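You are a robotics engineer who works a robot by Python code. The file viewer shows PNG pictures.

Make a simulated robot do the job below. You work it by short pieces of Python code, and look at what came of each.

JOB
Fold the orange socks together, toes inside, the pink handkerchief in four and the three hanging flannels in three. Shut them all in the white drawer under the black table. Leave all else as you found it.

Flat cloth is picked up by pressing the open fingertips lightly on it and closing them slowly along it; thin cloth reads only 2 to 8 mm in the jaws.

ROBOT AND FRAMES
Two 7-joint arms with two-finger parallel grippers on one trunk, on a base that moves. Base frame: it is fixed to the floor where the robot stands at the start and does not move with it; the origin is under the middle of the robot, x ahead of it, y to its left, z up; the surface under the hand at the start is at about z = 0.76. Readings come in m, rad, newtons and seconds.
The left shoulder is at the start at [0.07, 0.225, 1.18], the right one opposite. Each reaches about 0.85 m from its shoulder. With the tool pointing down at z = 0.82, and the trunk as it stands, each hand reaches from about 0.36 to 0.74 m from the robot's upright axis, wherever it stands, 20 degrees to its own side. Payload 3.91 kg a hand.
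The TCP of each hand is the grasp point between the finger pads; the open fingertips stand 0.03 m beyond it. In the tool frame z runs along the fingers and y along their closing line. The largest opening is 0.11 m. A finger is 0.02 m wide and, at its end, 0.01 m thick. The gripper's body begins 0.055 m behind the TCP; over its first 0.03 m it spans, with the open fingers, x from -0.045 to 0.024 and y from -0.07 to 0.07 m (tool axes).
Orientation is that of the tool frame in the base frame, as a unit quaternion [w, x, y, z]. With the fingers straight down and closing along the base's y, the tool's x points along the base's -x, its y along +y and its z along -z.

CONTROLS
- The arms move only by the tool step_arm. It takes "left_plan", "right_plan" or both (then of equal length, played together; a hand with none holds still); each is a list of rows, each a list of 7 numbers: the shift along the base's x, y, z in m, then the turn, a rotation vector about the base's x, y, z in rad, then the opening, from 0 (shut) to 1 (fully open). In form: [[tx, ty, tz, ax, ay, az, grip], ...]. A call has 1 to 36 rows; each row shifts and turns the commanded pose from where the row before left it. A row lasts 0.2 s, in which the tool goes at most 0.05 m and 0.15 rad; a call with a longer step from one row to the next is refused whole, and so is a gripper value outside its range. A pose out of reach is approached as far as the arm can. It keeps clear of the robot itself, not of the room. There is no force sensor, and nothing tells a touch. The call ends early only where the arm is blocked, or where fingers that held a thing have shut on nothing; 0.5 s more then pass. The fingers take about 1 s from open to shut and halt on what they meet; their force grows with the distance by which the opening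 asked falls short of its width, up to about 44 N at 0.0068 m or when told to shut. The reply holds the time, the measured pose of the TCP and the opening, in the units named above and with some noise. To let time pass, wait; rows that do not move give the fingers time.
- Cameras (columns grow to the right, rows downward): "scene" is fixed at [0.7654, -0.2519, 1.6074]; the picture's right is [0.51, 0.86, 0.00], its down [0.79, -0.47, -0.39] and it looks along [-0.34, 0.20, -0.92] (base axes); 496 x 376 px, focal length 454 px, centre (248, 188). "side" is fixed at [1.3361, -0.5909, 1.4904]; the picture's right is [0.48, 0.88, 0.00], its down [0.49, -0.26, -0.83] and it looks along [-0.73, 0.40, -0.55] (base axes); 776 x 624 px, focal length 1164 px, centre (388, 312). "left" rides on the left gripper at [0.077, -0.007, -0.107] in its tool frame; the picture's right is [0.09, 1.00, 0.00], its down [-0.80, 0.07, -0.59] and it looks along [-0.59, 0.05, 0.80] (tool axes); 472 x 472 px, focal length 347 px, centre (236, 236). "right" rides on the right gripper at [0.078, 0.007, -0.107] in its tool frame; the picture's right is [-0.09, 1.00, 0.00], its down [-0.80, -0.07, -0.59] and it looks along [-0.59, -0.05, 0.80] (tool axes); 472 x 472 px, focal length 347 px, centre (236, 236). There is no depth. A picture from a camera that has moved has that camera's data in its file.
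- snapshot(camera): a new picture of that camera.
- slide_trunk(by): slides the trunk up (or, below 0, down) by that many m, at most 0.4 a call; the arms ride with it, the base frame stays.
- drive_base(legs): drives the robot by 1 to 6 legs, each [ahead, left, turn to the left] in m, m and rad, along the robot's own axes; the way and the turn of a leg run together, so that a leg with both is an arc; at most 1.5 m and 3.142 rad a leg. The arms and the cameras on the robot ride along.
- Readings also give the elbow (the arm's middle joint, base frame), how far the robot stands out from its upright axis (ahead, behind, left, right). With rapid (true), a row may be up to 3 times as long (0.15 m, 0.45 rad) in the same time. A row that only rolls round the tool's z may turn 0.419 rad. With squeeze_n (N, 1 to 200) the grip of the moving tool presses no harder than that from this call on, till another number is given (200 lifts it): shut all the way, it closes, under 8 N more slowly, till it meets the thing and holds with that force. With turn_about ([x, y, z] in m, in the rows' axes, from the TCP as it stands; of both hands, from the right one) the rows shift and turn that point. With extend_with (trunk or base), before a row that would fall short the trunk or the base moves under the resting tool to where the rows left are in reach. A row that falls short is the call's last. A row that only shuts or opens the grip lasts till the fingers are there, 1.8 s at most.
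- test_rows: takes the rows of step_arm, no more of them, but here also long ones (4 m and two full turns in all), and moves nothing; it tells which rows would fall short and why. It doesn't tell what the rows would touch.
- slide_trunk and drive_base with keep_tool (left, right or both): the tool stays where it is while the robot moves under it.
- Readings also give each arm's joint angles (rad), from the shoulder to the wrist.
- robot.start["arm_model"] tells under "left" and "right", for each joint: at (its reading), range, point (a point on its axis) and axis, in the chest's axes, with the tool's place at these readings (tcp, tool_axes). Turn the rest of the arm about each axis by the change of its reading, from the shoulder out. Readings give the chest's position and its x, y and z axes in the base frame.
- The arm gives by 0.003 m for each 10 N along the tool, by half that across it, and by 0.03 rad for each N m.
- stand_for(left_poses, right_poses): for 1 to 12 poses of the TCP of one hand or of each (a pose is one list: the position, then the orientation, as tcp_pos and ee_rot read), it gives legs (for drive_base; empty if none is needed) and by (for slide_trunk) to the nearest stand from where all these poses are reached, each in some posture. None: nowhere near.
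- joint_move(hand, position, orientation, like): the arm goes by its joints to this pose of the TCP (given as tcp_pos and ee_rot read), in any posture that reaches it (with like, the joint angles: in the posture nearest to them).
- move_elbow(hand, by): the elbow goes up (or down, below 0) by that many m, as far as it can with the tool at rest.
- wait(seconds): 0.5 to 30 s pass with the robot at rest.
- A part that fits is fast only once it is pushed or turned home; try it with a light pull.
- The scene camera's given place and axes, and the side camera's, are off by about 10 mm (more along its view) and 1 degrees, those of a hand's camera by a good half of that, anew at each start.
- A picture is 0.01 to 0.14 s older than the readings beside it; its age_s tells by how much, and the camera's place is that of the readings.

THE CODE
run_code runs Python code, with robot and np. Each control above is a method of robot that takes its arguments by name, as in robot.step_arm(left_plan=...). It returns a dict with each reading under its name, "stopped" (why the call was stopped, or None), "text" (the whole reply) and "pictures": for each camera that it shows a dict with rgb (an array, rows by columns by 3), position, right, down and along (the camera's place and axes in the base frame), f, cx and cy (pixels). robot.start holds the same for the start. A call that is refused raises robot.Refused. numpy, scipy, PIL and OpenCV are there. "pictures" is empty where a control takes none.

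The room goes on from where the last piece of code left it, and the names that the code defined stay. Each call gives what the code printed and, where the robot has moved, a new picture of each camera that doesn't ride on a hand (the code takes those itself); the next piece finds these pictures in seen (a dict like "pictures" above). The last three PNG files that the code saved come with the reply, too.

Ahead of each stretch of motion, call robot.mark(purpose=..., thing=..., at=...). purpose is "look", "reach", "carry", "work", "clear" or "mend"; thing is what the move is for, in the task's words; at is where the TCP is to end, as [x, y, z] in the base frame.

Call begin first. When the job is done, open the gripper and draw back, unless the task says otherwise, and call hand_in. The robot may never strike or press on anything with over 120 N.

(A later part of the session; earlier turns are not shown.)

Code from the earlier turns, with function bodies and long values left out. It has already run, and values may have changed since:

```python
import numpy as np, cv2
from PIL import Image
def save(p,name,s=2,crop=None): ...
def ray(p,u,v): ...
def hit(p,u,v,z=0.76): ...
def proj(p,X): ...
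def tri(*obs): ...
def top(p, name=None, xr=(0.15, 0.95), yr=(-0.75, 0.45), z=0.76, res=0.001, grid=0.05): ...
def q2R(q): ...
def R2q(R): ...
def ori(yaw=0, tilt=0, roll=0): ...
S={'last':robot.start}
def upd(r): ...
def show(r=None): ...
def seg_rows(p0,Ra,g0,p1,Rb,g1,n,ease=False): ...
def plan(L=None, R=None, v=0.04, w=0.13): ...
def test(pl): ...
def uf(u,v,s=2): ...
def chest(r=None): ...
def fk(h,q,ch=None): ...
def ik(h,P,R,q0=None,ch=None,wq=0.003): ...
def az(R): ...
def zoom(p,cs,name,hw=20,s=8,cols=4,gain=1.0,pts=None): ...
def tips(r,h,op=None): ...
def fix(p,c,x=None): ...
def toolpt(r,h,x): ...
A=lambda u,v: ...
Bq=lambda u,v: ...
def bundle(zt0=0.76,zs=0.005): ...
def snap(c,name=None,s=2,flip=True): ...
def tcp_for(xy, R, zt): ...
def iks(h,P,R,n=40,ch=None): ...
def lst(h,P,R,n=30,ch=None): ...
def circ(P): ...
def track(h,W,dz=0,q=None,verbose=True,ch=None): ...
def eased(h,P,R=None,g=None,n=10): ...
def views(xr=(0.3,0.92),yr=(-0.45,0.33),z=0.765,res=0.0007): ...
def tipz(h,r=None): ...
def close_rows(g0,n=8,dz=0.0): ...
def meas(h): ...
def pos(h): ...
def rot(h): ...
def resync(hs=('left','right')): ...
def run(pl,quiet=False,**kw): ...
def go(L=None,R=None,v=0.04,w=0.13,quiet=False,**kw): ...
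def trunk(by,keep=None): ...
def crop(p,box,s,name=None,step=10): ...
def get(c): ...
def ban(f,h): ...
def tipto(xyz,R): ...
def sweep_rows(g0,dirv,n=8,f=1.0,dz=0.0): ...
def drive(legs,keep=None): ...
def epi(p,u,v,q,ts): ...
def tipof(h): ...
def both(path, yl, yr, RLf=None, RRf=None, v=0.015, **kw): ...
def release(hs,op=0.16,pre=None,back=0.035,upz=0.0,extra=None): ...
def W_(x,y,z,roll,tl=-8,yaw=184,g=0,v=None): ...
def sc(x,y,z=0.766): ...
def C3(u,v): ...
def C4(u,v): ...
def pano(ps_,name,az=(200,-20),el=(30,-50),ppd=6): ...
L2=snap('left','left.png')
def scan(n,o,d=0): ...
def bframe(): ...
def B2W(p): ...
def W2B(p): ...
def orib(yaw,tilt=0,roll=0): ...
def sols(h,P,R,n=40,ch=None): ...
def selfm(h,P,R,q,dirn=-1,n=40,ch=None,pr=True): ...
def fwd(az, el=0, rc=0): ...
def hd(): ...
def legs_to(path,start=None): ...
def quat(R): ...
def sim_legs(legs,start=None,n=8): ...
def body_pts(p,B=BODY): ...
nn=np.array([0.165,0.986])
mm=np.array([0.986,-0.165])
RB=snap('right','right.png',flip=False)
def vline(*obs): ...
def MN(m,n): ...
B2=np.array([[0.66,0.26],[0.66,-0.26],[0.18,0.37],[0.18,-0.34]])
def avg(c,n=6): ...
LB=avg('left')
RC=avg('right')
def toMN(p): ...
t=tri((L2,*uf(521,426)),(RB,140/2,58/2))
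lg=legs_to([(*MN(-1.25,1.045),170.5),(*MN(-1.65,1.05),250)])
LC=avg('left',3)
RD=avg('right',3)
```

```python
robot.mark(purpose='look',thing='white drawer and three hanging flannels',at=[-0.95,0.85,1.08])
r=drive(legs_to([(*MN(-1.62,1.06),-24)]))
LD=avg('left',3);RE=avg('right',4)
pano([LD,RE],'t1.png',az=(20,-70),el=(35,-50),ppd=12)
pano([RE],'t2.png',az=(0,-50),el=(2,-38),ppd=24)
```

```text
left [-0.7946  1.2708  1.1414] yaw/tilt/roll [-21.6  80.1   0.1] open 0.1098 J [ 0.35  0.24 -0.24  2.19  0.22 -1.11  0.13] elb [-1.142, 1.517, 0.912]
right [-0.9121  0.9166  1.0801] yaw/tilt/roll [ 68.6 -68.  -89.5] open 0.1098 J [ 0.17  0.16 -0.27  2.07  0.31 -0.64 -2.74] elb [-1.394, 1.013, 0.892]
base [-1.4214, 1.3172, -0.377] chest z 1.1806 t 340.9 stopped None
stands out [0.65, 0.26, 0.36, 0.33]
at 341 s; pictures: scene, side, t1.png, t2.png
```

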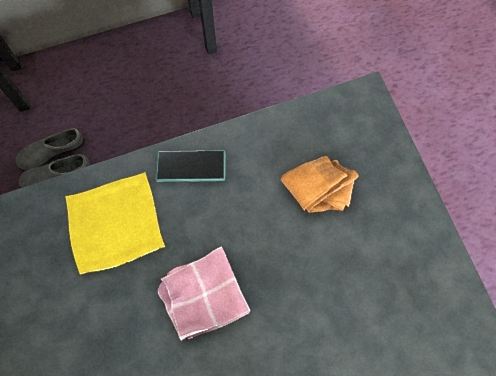

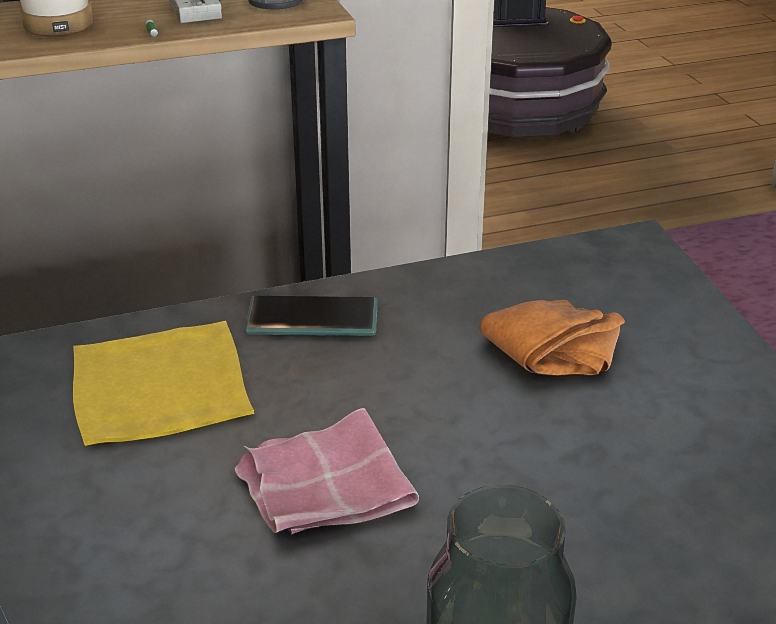

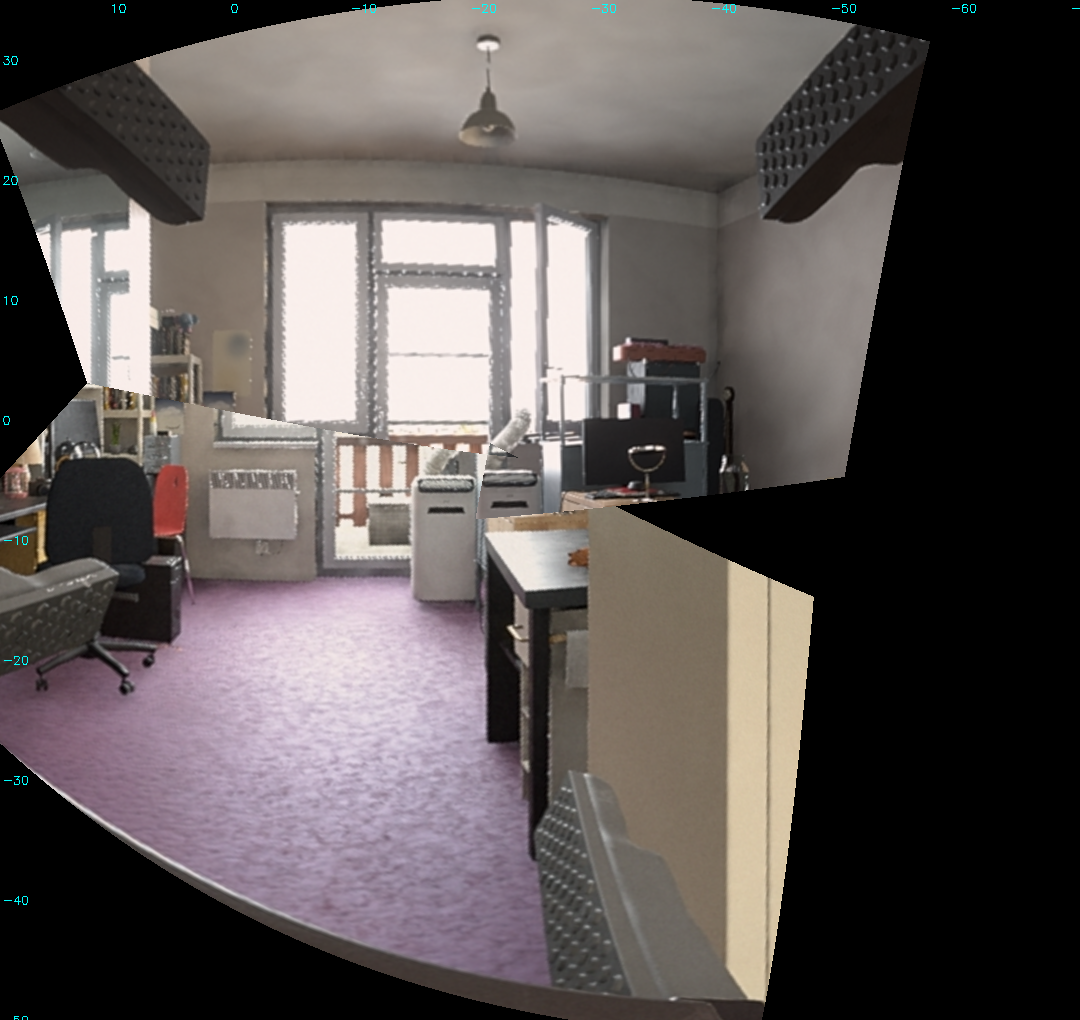

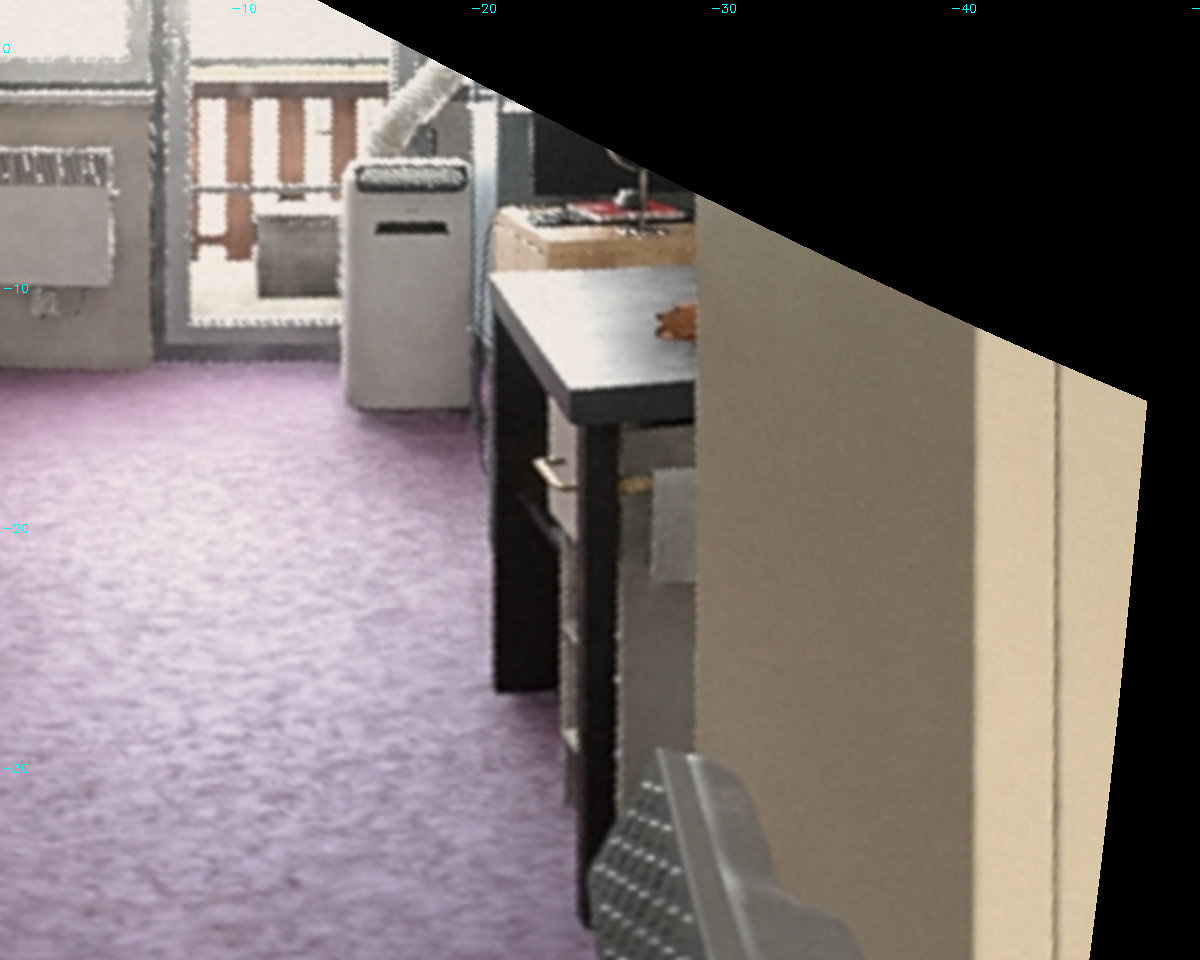

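```python
ps=snap('scene')
for nm,uv in [('high table leg',(211,53)),('leg',(25,110)),('leg back',(14,70)),('shoe',(83,135)),('shoe2',(88,162))]:
    print(nm,toMN(hit(ps,*uv,0)))
print('corner',toMN(np.array([0.345,0.318,0])),toMN(np.array([1.11,0.135,0])))
lg=legs_to([(*MN(-1.42,1.02),-9.5),(*MN(-0.72,1.015),-9.5),(*MN(-0.5,0.98),-52)]);print(np.round(lg,2))
for p in sim_legs(lg,n=3):
    b=body_pts(p,B2);print((mm@p[:2]).round(2),(nn@p[:2]).round(2),'m',(b@mm).round(2),'n',(b@nn).round(2))
robot.mark(purpose='look',thing='three hanging flannels',at=[-0.1,0.45,1.08])
r=drive(lg)
RF=avg('right',4)
pano([RF],'t2.png',az=(0,-90),el=(5,-55),ppd=15)
```

```text
high table leg [-0.515  0.168  0.   ]
leg [-0.506 -0.657  0.   ]
leg back [-0.729 -0.668  0.   ]
shoe [-0.303 -0.454  0.   ]
shoe2 [-0.175 -0.461  0.   ]
corner [0.288 0.37  0.   ] [1.072 0.316 0.   ]
[[ 0.2  -0.02  0.21]
 [ 0.7  -0.    0.  ]
 [ 0.22  0.05 -0.74]]
-1.55 1.04 m [-0.86 -0.94 -1.32 -1.42] n [1.21 0.69 1.39 0.68]
-1.49 1.03 m [-0.81 -0.85 -1.28 -1.33] n [1.24 0.72 1.39 0.68]
-1.42 1.02 m [-0.76 -0.76 -1.24 -1.24] n [1.28 0.76 1.39 0.68]
-1.19 1.02 m [-0.53 -0.53 -1.01 -1.01] n [1.28 0.76 1.39 0.68]
-0.95 1.02 m [-0.29 -0.29 -0.77 -0.77] n [1.28 0.76 1.39 0.68]
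-0.72 1.01 m [-0.06 -0.06 -0.54 -0.54] n [1.27 0.75 1.38 0.67]
-0.64 1.02 m [ 0.06 -0.07 -0.38 -0.55] n [1.11 0.61 1.34 0.65]
-0.57 1.01 m [ 0.13 -0.11 -0.24 -0.57] n [0.92 0.47 1.25 0.62]
-0.5 0.98 m [ 0.16 -0.19 -0.12 -0.6 ] n [0.73 0.34 1.13 0.61]
left [0.1839 0.6789 1.1409] yaw/tilt/roll [-53.5  80.    0.5] open 0.1098 J [ 0.35  0.24 -0.24  2.19  0.22 -1.11  0.13] elb [0.015, 1.07, 0.912]
right [-0.1014  0.4382  1.0797] yaw/tilt/roll [ 37.2 -68.  -89.6] open 0.1098 J [ 0.17  0.17 -0.27  2.07  0.3  -0.64 -2.74] elb [-0.462, 0.772, 0.892]
base [-0.3312, 1.0457, -0.927] chest z 1.1806 t 349.6 stopped None
stands out [0.65, 0.26, 0.36, 0.33]
at 350 s; pictures: scene, side, t2.png
```

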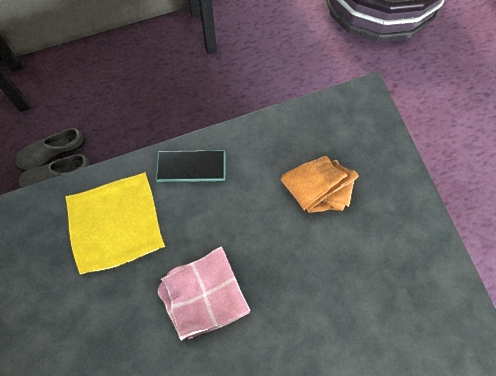

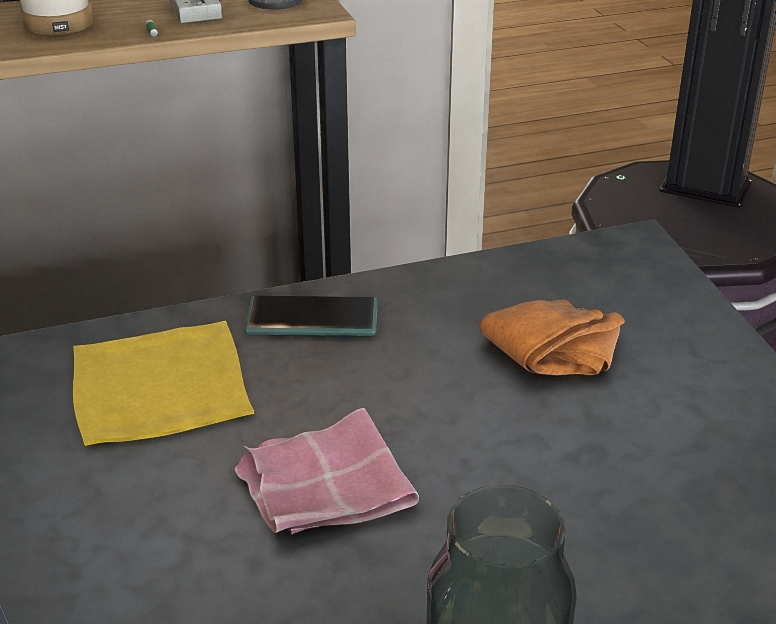

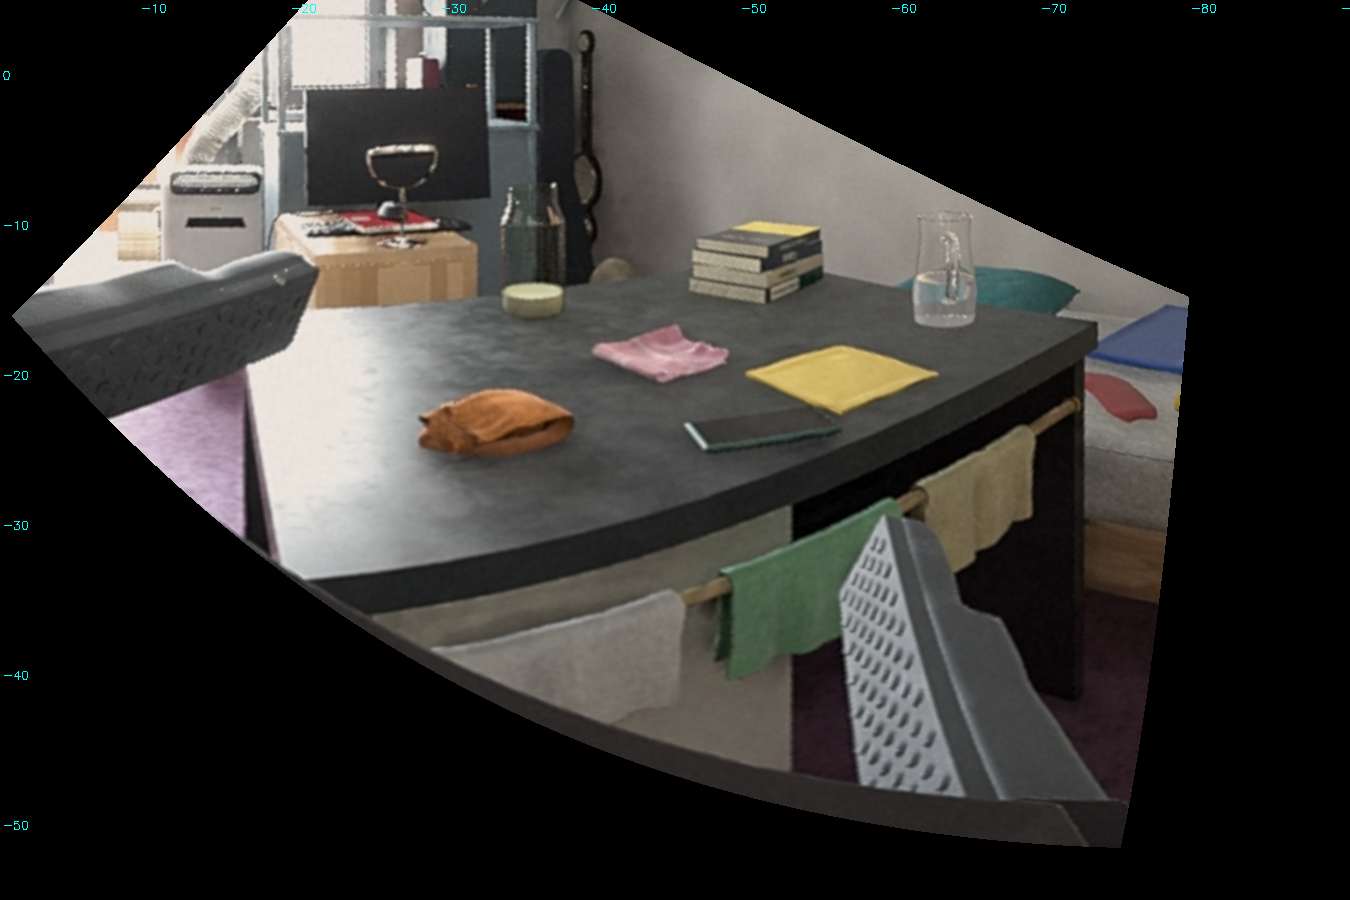

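```python
def P3(m,n,z): return np.r_[MN(m,n),z]
def front(p,name,m=0.31,nr=(0.45,-0.9),zr=(0.85,0.3),res=0.001,grid=0.05,gam=0.75):
    ns=np.arange(nr[0],nr[1],-res);zs=np.arange(zr[0],zr[1],-res);Z,N=np.meshgrid(zs,ns,indexing='ij')
    P=np.stack([m*mm[0]+N*nn[0],m*mm[1]+N*nn[1],Z],-1);uv=proj(p,P).astype(np.float32)
    uv[((P-np.array(p['position']))@np.array(p['along']))<0.01]=-10
    im=cv2.remap(np.asarray(p['rgb']),uv[...,0]-.5,uv[...,1]-.5,cv2.INTER_CUBIC);im=(255*(im/255.)**gam).astype(np.uint8);ov=im.copy()
    T=[]
    for n in np.arange(np.ceil(nr[1]/grid)*grid,nr[0],grid):
        c=int(round((nr[0]-n)/res));cv2.line(ov,(c,0),(c,im.shape[0]),(255,255,255),1);T.append(('%.2f'%n,(c-14,12)))
    for z in np.arange(np.ceil(zr[1]/grid)*grid,zr[0],grid):
        c=int(round((zr[0]-z)/res));cv2.line(ov,(0,c),(im.shape[1],c),(255,255,255),1);T.append(('%.2f'%z,(2,c-2)))
    im=cv2.addWeighted(ov,0.25,im,0.75,0)
    for s,xy in T: cv2.putText(im,s,xy,0,0.4,(0,255,255),1)
    Image.fromarray(im).save(name)
mm=np.array([np.cos(np.radians(-9.5)),np.sin(np.radians(-9.5))]);nn=np.array([-mm[1],mm[0]])
front(RF,'t1.png',m=0.30);front(RE,'t2.png',m=0.30,nr=(0.55,0.1),zr=(0.85,0.0))
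Image.fromarray((255*(RF['rgb'][:300]/255.)**0.75).astype(np.uint8)).resize((472*3,900),Image.LANCZOS).save('t3.png')
```

```text
at 350 s; pictures: t1.png, t2.png, t3.png
```

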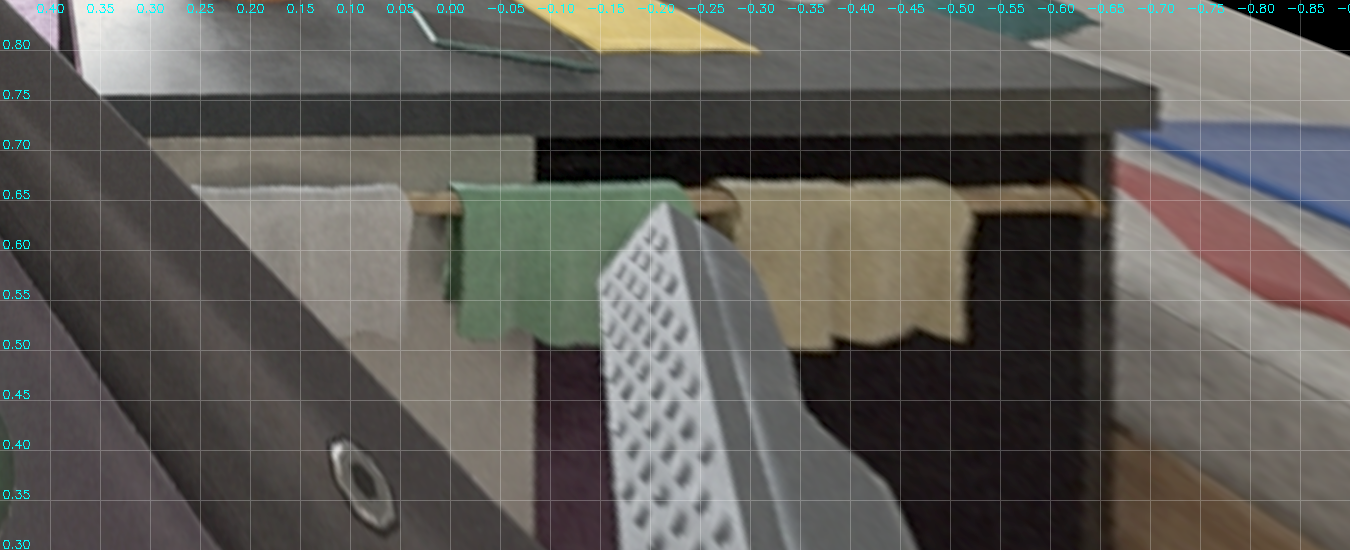

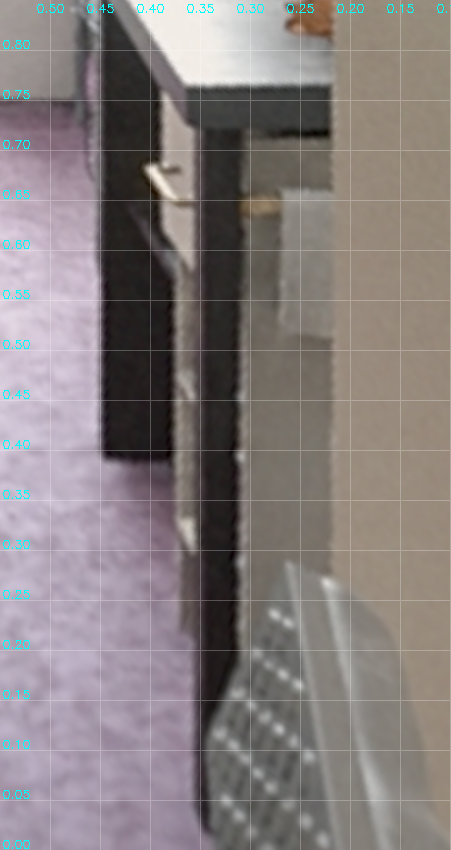

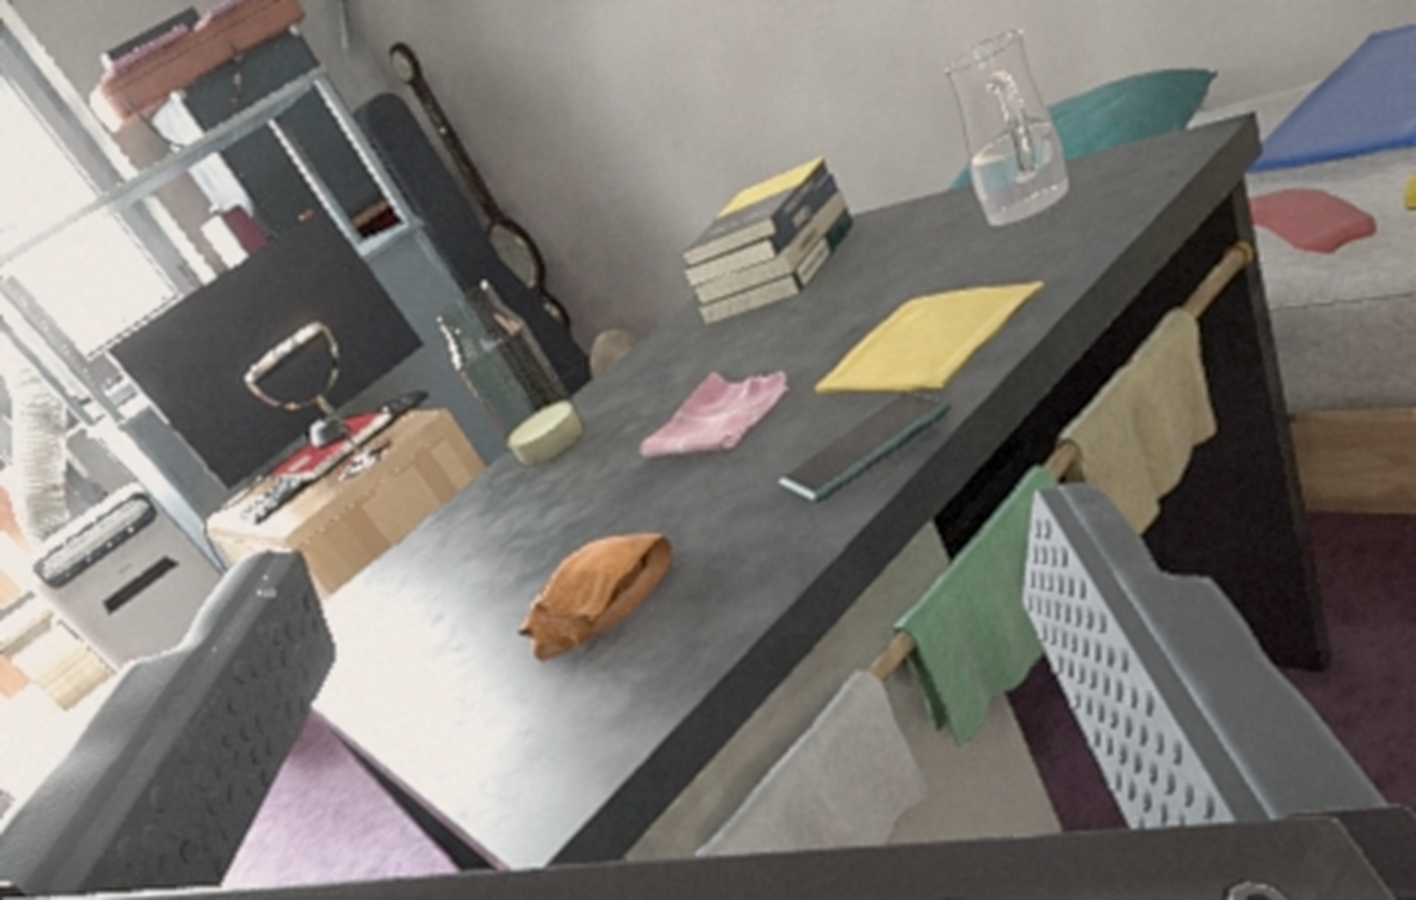

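```python
lg=legs_to([(*MN(0.38,1.13),-99.5)]);print(np.round(lg,2))
B3=np.array([[0.66,0.26],[0.66,-0.26],[0.18,0.37],[0.18,-0.34],[-0.27,0]])
for p in sim_legs(lg,n=6):
    b=body_pts(p,B3);print((mm@p[:2]).round(2),(nn@p[:2]).round(2),'m',(b@mm).round(2),'n',(b@nn).round(2))
```

```text
[[ 0.21  0.89 -0.81]]
-0.37 1.05 m [ 0.25 -0.16  0.04 -0.52 -0.53] n [0.7  0.37 1.14 0.7  1.26]
-0.22 1.11 m [ 0.34 -0.11  0.19 -0.42 -0.36] n [0.67 0.41 1.14 0.78 1.34]
-0.08 1.14 m [ 0.42 -0.05  0.34 -0.32 -0.18] n [0.64 0.43 1.12 0.84 1.39]
0.08 1.16 m [ 0.5   0.    0.48 -0.2   0.  ] n [0.59 0.45 1.08 0.9  1.42]
0.23 1.16 m [ 0.58  0.06  0.62 -0.08  0.19] n [0.54 0.47 1.03 0.93 1.42]
0.38 1.13 m [0.64 0.12 0.75 0.04 0.38] n [0.47 0.47 0.95 0.95 1.4 ]
at 350 s; pictures: none, as the robot has not moved
```

```python
robot.mark(purpose='reach',thing='white drawer',at=[float(x) for x in P3(0.57,0.5,0.85)])
r=drive(legs_to([(*MN(0.0,1.05),-78),(*MN(0.38,1.11),-99.5)]))
def mnz(h):
    return toMN(meas(h)[0])
def showmn():
    x,y,a=S['last']['robot x, y, heading'];print('base mn',toMN(np.array([x,y,0]))[:2],'hd rel',round(np.degrees(a)+9.5,1),'L',mnz('left'),'elb',toMN(np.array(S['last']['left_elbow'])),'R',mnz('right'),'elb',toMN(np.array(S['last']['right_elbow'])))
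showmn();RG=avg('right',3)
def FM(az,el=0,rc=0): return fwd(az-9.5,el,rc)
for dz in (-0.25,-0.3):
  c,C=chest();ch=(c+[0,0,dz],C)
  q=track('left',[(meas('left')[0]+[0,0,dz],meas('left')[1]),(P3(0.56,0.56,0.80),FM(-90,-15,135)),(P3(0.56,0.58,0.70),FM(-90,-15,90)),(P3(0.56,0.39,0.62),FM(-90,-12,90)),(P3(0.56,0.67,0.62),FM(-90,-12,90))],ch=ch)
```

```text
left [0.6711 0.4218 1.1414] yaw/tilt/roll [-98.1  80.1  -0.2] open 0.1098 J [ 0.35  0.24 -0.24  2.19  0.22 -1.11  0.13] elb [0.83, 0.816, 0.912]
right [0.2993 0.4549 1.0802] yaw/tilt/roll [ -8.2 -68.  -89.6] open 0.1098 J [ 0.17  0.17 -0.27  2.07  0.31 -0.64 -2.74] elb [0.282, 0.946, 0.892]
base [0.5661, 1.0434, -1.716] chest z 1.1806 t 355.1 stopped None
stands out [0.65, 0.26, 0.36, 0.33]
base mn [0.386 1.123] hd rel -88.8 L [0.592 0.527 1.141] elb [0.684 0.942 0.912] R [0.22  0.498 1.08 ] elb [0.122 0.98  0.892]
[0.671 0.422 0.891] [ 0.35  0.24 -0.25  2.17  0.22 -1.11  0.13] err 0.0 m 0.34
[0.645 0.46  0.8  ] [ 0.34  0.68 -0.64  2.22  0.42 -1.07 -0.29] err 0.0 m 0.29
[0.648 0.48  0.7  ] [ 0.33  0.82 -0.98  2.13  0.75 -0.83 -1.06] err 0.0 m 0.39
[0.617 0.292 0.62 ] [ 0.62  0.41 -0.93  1.24  0.4  -0.44 -0.81] err 0.0 m 0.82
[0.663 0.568 0.62 ] [ 0.02  0.81 -1.1   2.13  1.07 -0.46 -1.24] err 0.0 m 0.38
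[0.671 0.422 0.841] [ 0.35  0.24 -0.25  2.17  0.22 -1.11  0.13] err 0.0 m 0.34
[0.645 0.46  0.8  ] [ 0.41  0.63 -0.5   2.26  0.12 -1.2  -0.12] err 0.0 m 0.25
[0.648 0.48  0.7  ] [ 0.44  0.88 -0.98  2.22  0.67 -0.98 -0.99] err 0.0 m 0.29
[0.617 0.292 0.62 ] [ 0.68  0.48 -0.94  1.37  0.34 -0.56 -0.78] err 0.0 m 0.89
[0.663 0.568 0.62 ] [ 0.11  0.86 -1.15  2.27  1.14 -0.58 -1.32] err 0.0 m 0.25
at 355 s; pictures: scene, side
```

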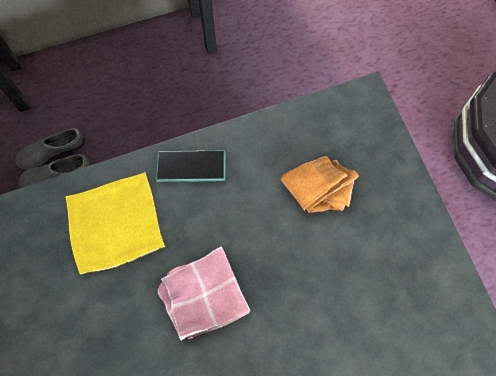

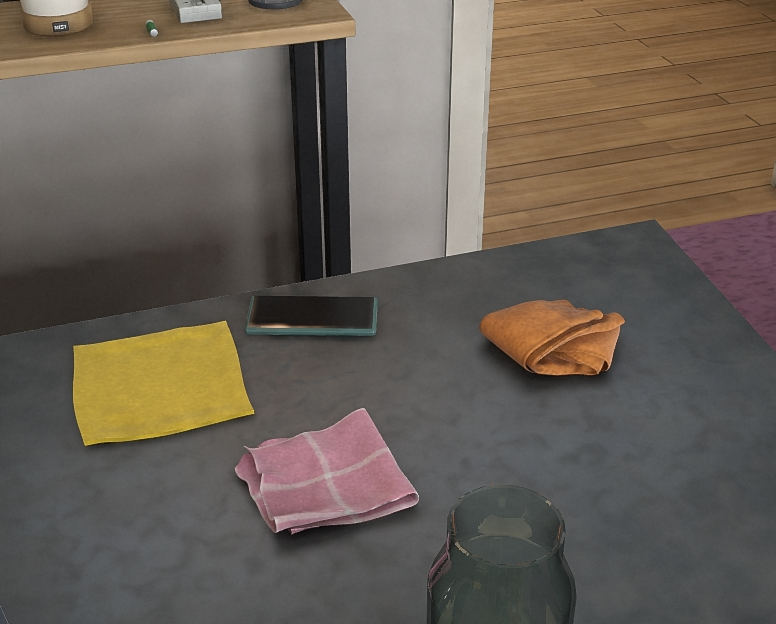

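```python
robot.mark(purpose='reach',thing='white drawer',at=[float(x) for x in P3(0.56,0.62,0.68)])
trunk(-0.25)
go(L=[(P3(0.57,0.57,0.80),FM(-88,-13,135),0.7),(P3(0.56,0.62,0.68),FM(-84,-12,90),0.7)],v=0.045,w=0.145)
LE=avg('left',4);showmn()
def upright(p,name,s=2,gam=0.75):
    # picture turned by quarter turns so that world-up is about up
    d=np.array([p['right'][2],p['down'][2]]);k={0:0,1:1,2:2,3:3}[int(np.argmax([-d[1],d[0],d[1],-d[0]]))]
    im=np.rot90((255*(p['rgb']/255.)**gam).astype(np.uint8),k);Image.fromarray(np.ascontiguousarray(im)).resize((472*s,472*s),Image.LANCZOS).save(name);p['k']=k;p['s']=s
def U(p,u,v):
    u=u/p['s'];v=v/p['s']
    return (p,)+{0:(u,v),1:(472-v,u),2:(472-u,472-v),3:(v,472-u)}[p['k']]
upright(LE,'left.png');RH=avg('right',4);upright(RH,'right.png')
```

```text
left [0.6707 0.4224 0.892 ] yaw/tilt/roll [-98.7  80.1   0.6] open 0.1098 J [ 0.35  0.24 -0.24  2.19  0.22 -1.11  0.13] elb [0.829, 0.816, 0.662]
right [0.2989 0.4554 0.8307] yaw/tilt/roll [ -8.2 -68.  -89.6] open 0.1098 J [ 0.17  0.16 -0.27  2.06  0.3  -0.65 -2.74] elb [0.282, 0.945, 0.642]
base [0.5662, 1.0434, -1.716] chest z 0.9308 t 358.7 stopped None
left lag mm [ 0.5 -1.1 -1.2] tipz 0.625
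left [0.6551 0.518  0.6788] yaw/tilt/roll [176.5  -0.   77.9] open 0.0771 J [ 0.39  0.77 -1.28  2.13  1.26 -0.75 -1.32] elb [0.961, 0.823, 0.721]
right [0.2992 0.4553 0.8301] yaw/tilt/roll [ -8.2 -68.  -89.6] open 0.1098 J [ 0.17  0.16 -0.27  2.06  0.3  -0.65 -2.74] elb [0.282, 0.945, 0.641]
base [0.5662, 1.0434, -1.716] chest z 0.9302 t 362.1 stopped None
base mn [0.386 1.123] hd rel -88.8 L [0.561 0.619 0.679] elb [0.812 0.97  0.721] R [0.22  0.498 0.83 ] elb [0.122 0.979 0.641]
at 362 s; pictures: scene, side, left.png, right.png
```

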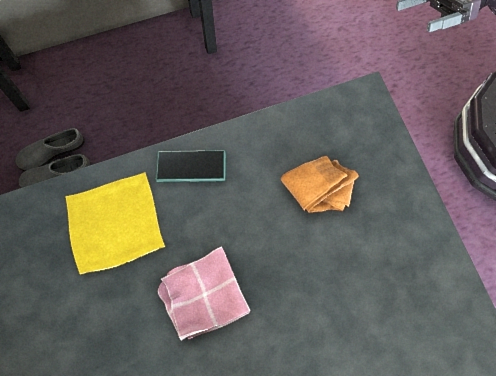

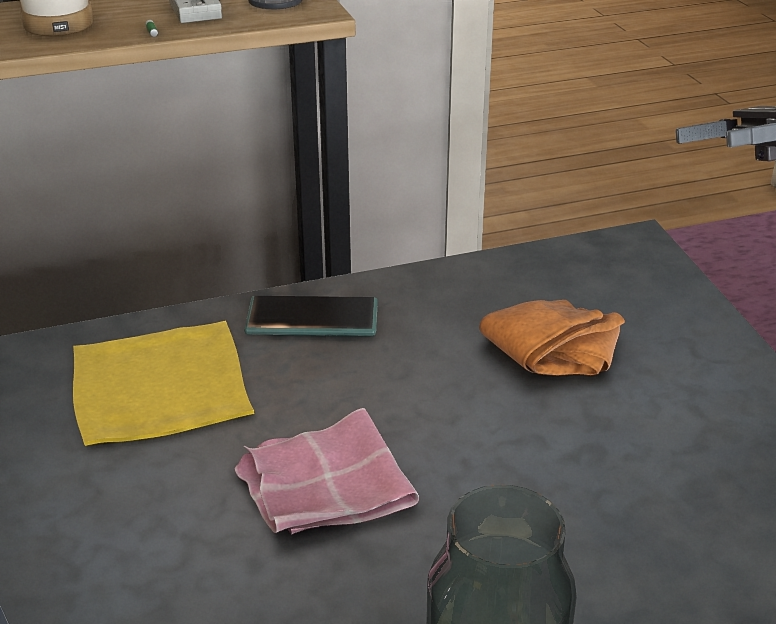

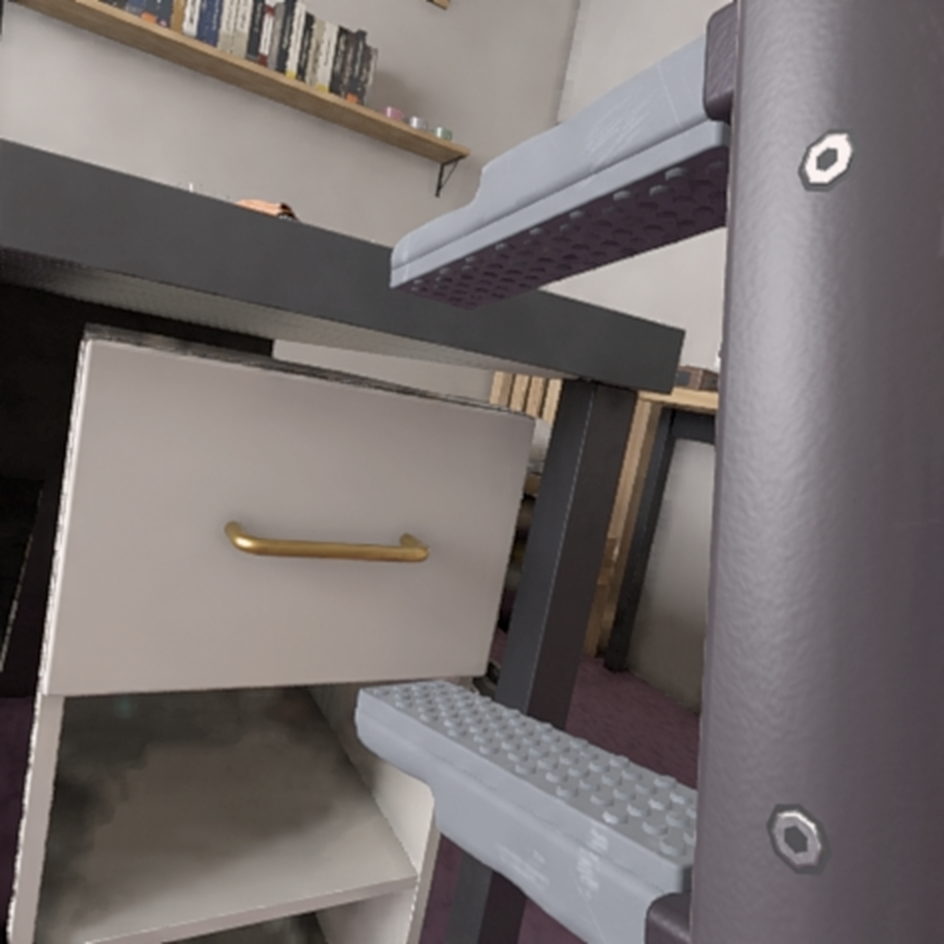

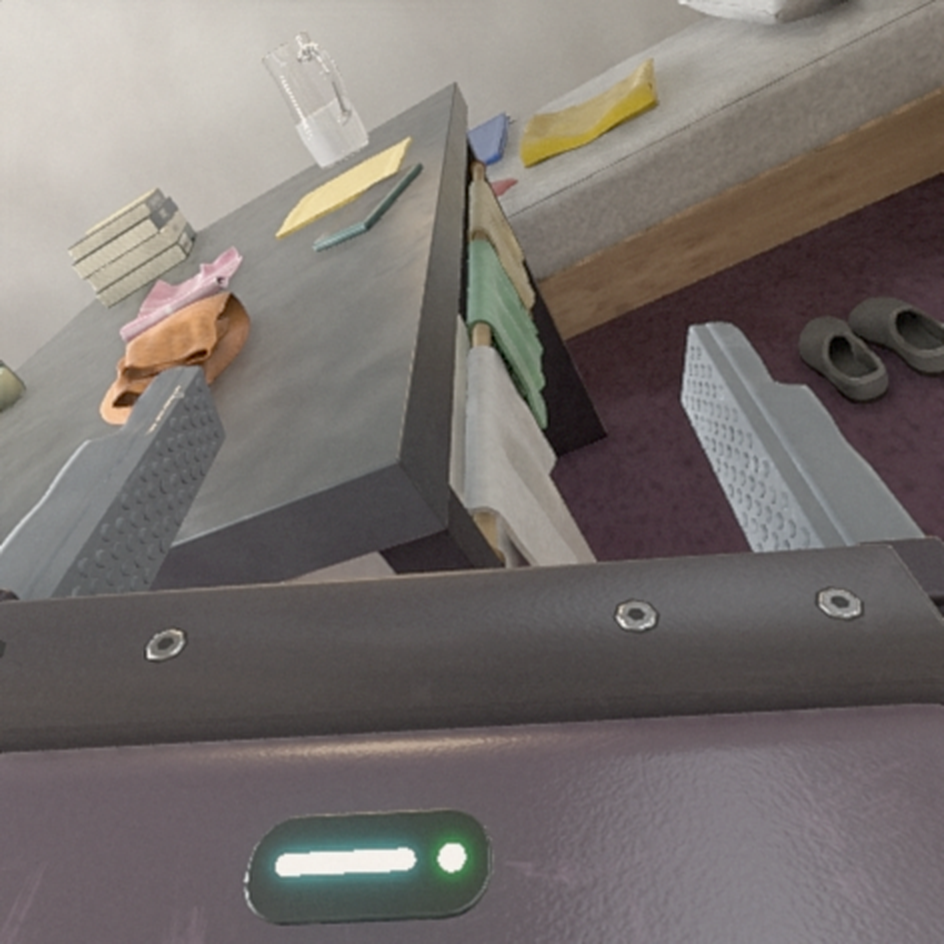

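```python
def hitn(p,u,v,n):
    d=np.array(p['along'])*p['f']+np.array(p['right'])*(u-p['cx'])+np.array(p['down'])*(v-p['cy']);o=np.array(p['position']);return o+d*(n-nn@o[:2])/(nn@d[:2])
def hitm(p,u,v,m):
    d=np.array(p['along'])*p['f']+np.array(p['right'])*(u-p['cx'])+np.array(p['down'])*(v-p['cy']);o=np.array(p['position']);return o+d*(m-mm@o[:2])/(mm@d[:2])
def T(*o):
    t=tri(*o);return toMN(t[0]),[np.round(e,1).tolist() for e in t[1]]
print('corner top',T(U(LE,685,331),U(RH,399,461)),'corner bottom',T(U(LE,673,393),U(RH,448,526)))
print('far right corner',toMN(hit(*U(RH,456,83),0.76)),toMN(hit(RF,1254/3,113/3,0.76)))
ps=snap('scene')
for uv in [(379,72),(440,195),(495,307)]: print('left edge',toMN(hit(ps,*uv,0.76)))
print('rail end',T(U(RH,478,166),(RF,1243/3,250/3)))
print('green near top',T(U(RH,474,323),(RF,903/3,628/3)))
print('grey far top',T(U(RH,486,347),(RF,868/3,673/3)))
print('green near low corner',T(U(RH,544,427),(RF,960/3,743/3)))
print('beige far low corner',T(U(RH,535,300),(RF,1215/3,428/3)))
print('grey far low',T(U(RH,556,462),(RF,925/3,785/3)))
for n in (0.30,0.32,0.34):
    print(n,[toMN(hitn(*U(LE,*uv),n)).tolist() for uv in [(88,338),(534,418),(486,675),(48,694),(232,528),(408,542)]])
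```

```text
corner top (array([0.286, 0.367, 0.759]), [[0.1, -0.0], [0.2, 0.1]]) corner bottom (array([0.285, 0.368, 0.718]), [[0.0, -0.0], [0.0, 0.0]])
far right corner [ 0.294 -0.732  0.76 ] [ 0.304 -0.714  0.76 ]
left edge [0.289 0.372 0.76 ]
left edge [0.607 0.351 0.76 ]
left edge [0.838 0.334 0.76 ]
rail end (array([ 0.313, -0.661,  0.64 ]), [[-0.1, -0.1], [0.1, 0.1]])
green near top (array([ 0.313, -0.018,  0.646]), [[-0.7, -0.4], [0.3, 0.5]])
grey far top (array([0.302, 0.044, 0.649]), [[-2.0, -1.4], [0.9, 1.5]])
green near low corner (array([ 0.3  , -0.01 ,  0.513]), [[-1.5, -1.1], [0.6, 1.3]])
beige far low corner (array([ 0.326, -0.569,  0.443]), [[-6.9, -6.1], [4.1, 8.3]])
grey far low (array([0.296, 0.049, 0.512]), [[-3.5, -2.7], [1.3, 3.0]])
0.3 [[0.625, 0.3, 0.682], [0.344, 0.3, 0.683], [0.34, 0.3, 0.487], [0.622, 0.3, 0.487], [0.539, 0.3, 0.587], [0.424, 0.3, 0.586]]
0.32 [[0.625, 0.32, 0.683], [0.358, 0.32, 0.683], [0.354, 0.32, 0.498], [0.622, 0.32, 0.497], [0.543, 0.32, 0.593], [0.434, 0.32, 0.591]]
0.34 [[0.625, 0.34, 0.684], [0.372, 0.34, 0.684], [0.368, 0.34, 0.508], [0.623, 0.34, 0.507], [0.548, 0.34, 0.598], [0.444, 0.34, 0.596]]
at 362 s; pictures: none, as the robot has not moved
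```

```python
robot.mark(purpose='reach',thing='white drawer',at=[float(x) for x in P3(0.49,0.47,0.605)])
go(L=[(P3(0.49,0.47,0.605),FM(-90,-8,90),0.5)],v=0.04)
LF=avg('left',4);upright(LF,'left.png');showmn()
```

```text
left lag mm [-0.6 -1.  -1.8] tipz 0.562
left [0.5603 0.3817 0.6032] yaw/tilt/roll [1.707e+02 1.000e-01 8.190e+01] open 0.0547 J [ 0.58  0.42 -1.23  1.42  0.79 -0.53 -0.88] elb [0.862, 0.768, 0.7]
right [0.2989 0.4554 0.8301] yaw/tilt/roll [ -8.2 -68.  -89.6] open 0.1098 J [ 0.17  0.16 -0.27  2.07  0.31 -0.64 -2.74] elb [0.282, 0.946, 0.642]
base [0.5662, 1.0433, -1.716] chest z 0.931 t 363.6 stopped None
base mn [0.386 1.122] hd rel -88.8 L [0.49  0.469 0.603] elb [0.723 0.9   0.7  ] R [0.22  0.498 0.83 ] elb [0.122 0.98  0.642]
at 364 s; pictures: scene, side, left.png
```

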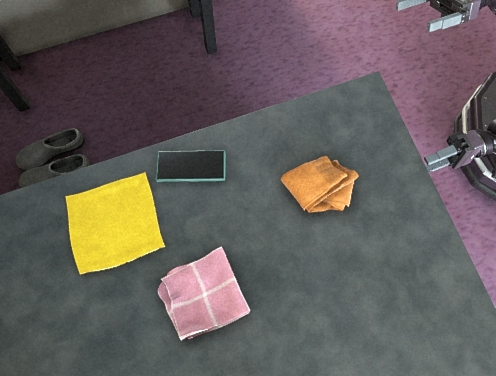

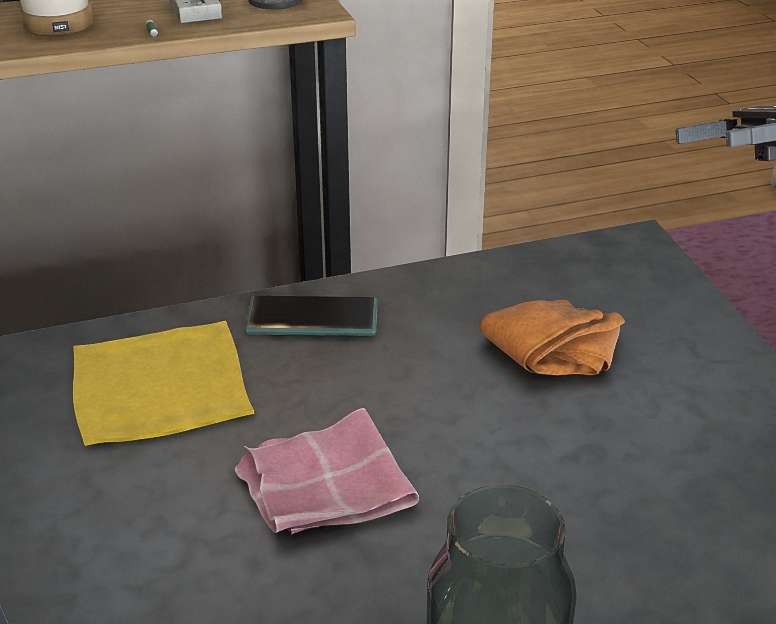

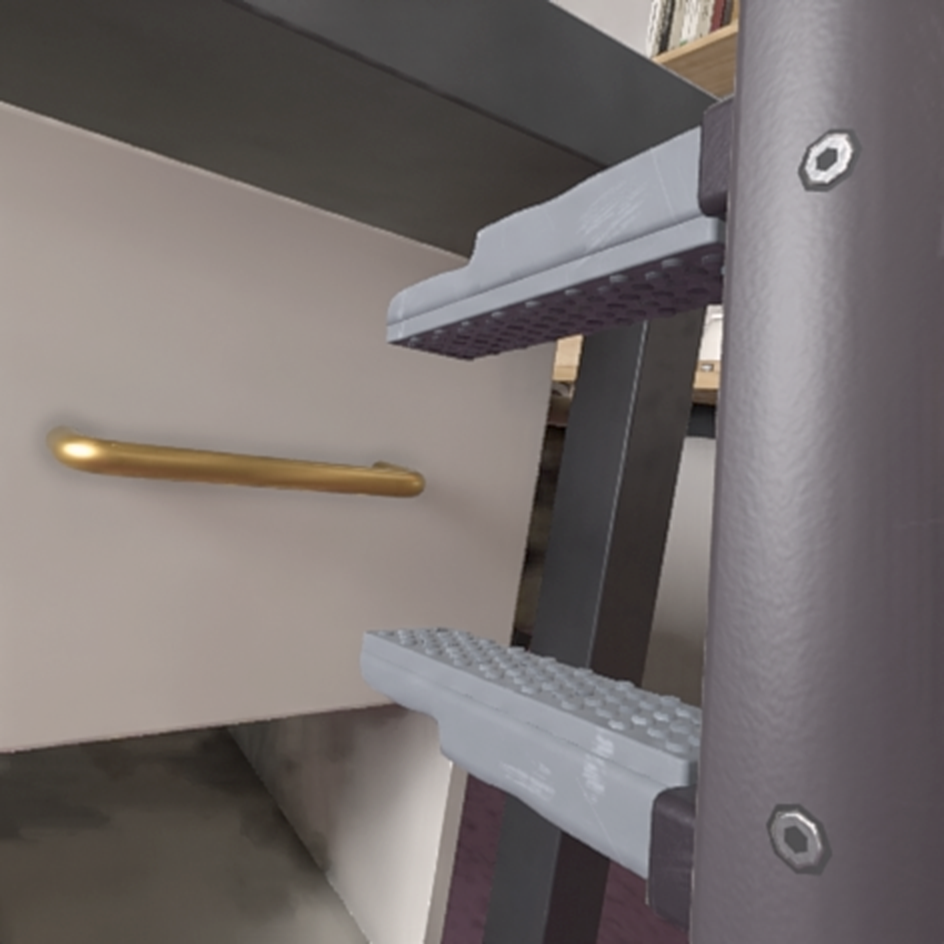

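```python
print('left root',T(U(LE,232,528),U(LF,60,440)))
print('right root',T(U(LE,407,541),U(LF,382,470)))
print('right bend',T(U(LE,423,554),U(LF,414,484)))
print('left bend',T(U(LE,248,545),U(LF,92,456)))
# lines: the drawer's lower edge and the bar, as the meet of two viewing planes
def plane_of(p,a,b):
    d=[np.array(p['along'])*p['f']+np.array(p['right'])*(q[1]-p['cx'])+np.array(p['down'])*(q[2]-p['cy']) for q in (U(p,*a),U(p,*b))]
    n_=np.cross(*d);n_/=np.linalg.norm(n_);return n_,n_@np.array(p['position'])
def line_at(pl1,pl2,m): return toMN(np.linalg.solve(np.array([pl1[0],pl2[0],np.r_[mm,0]]),[pl1[1],pl2[1],m]))
for nm,a,b in [('bar',plane_of(LE,(262,547),(410,554)),plane_of(LF,(120,458),(400,484))),('low edge',plane_of(LE,(50,695),(485,675)),plane_of(LF,(0,752),(380,706))),('top edge',plane_of(LE,(90,339),(533,418)),plane_of(LF,(0,101),(470,259)))]:
    print(nm,line_at(a,b,0.42),line_at(a,b,0.55))
q=vline(U(LE,510,545),U(LF,533,490));print('right edge',toMN(np.r_[q,0]))
```

```text
left root (array([0.541, 0.31 , 0.59 ]), [[-0.0, -0.0], [0.0, 0.1]])
right root (array([0.435, 0.321, 0.592]), [[0.0, -0.0], [-0.0, 0.1]])
right bend (array([0.433, 0.342, 0.59 ]), [[0.0, -0.0], [-0.0, 0.0]])
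left bend (array([0.536, 0.337, 0.588]), [[0.4, 0.8], [-0.7, -1.6]])
bar [0.42  0.341 0.59 ] [0.55  0.347 0.59 ]
low edge [0.42  0.206 0.44 ] [0.55  0.243 0.458]
top edge [0.42  0.309 0.683] [0.55  0.311 0.683]
right edge [0.351 0.313 0.   ]
at 364 s; pictures: none, as the robot has not moved
```

```python
RD_=FM(-90,-8,90)
robot.mark(purpose='reach',thing='white drawer',at=[float(x) for x in P3(0.486,0.356,0.593)])
go(L=[(P3(0.487,0.39,0.596),RD_,0.35,0.035),(P3(0.486,0.356,0.593),RD_,0.35,0.015),(None,None,0.2),(None,None,0.0)])
robot.mark(purpose='work',thing='white drawer',at=[float(x) for x in P3(0.486,0.416,0.593)])
go(L=[(P3(0.486,0.416,0.593),RD_,0,0.012)]);showmn()
LG=avg('left',2);upright(LG,'left.png')
```

```text
left lag mm [-0.5 -1.  -2.5] tipz 0.5716
left [0.5376 0.2699 0.5905] yaw/tilt/roll [1.707e+02 1.000e-01 8.170e+01] open 0.0095 J [ 0.78  0.14 -1.14  0.82  0.55 -0.32 -0.7 ] elb [0.774, 0.725, 0.724]
right [0.2985 0.455  0.8297] yaw/tilt/roll [ -8.  -68.  -89.5] open 0.1098 J [ 0.17  0.16 -0.27  2.07  0.31 -0.64 -2.74] elb [0.282, 0.946, 0.642]
base [0.5662, 1.0434, -1.716] chest z 0.931 t 366.8 stopped None
left lag mm [-0.9 -0.6 -2.4] tipz 0.5715
left [0.5471 0.3295 0.5906] yaw/tilt/roll [1.707e+02 1.000e-01 8.130e+01] open 0.0095 J [ 0.66  0.3  -1.2   1.16  0.67 -0.46 -0.78] elb [0.825, 0.748, 0.706]
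right [0.2984 0.4551 0.8297] yaw/tilt/roll [ -8.  -68.  -89.5] open 0.1098 J [ 0.17  0.17 -0.27  2.07  0.31 -0.65 -2.74] elb [0.282, 0.946, 0.642]
base [0.5662, 1.0434, -1.716] chest z 0.9307 t 368.2 stopped None
base mn [0.386 1.123] hd rel -88.8 L [0.485 0.415 0.591] elb [0.69  0.874 0.706] R [0.219 0.498 0.83 ] elb [0.122 0.98  0.642]
at 368 s; pictures: scene, side, left.png
```

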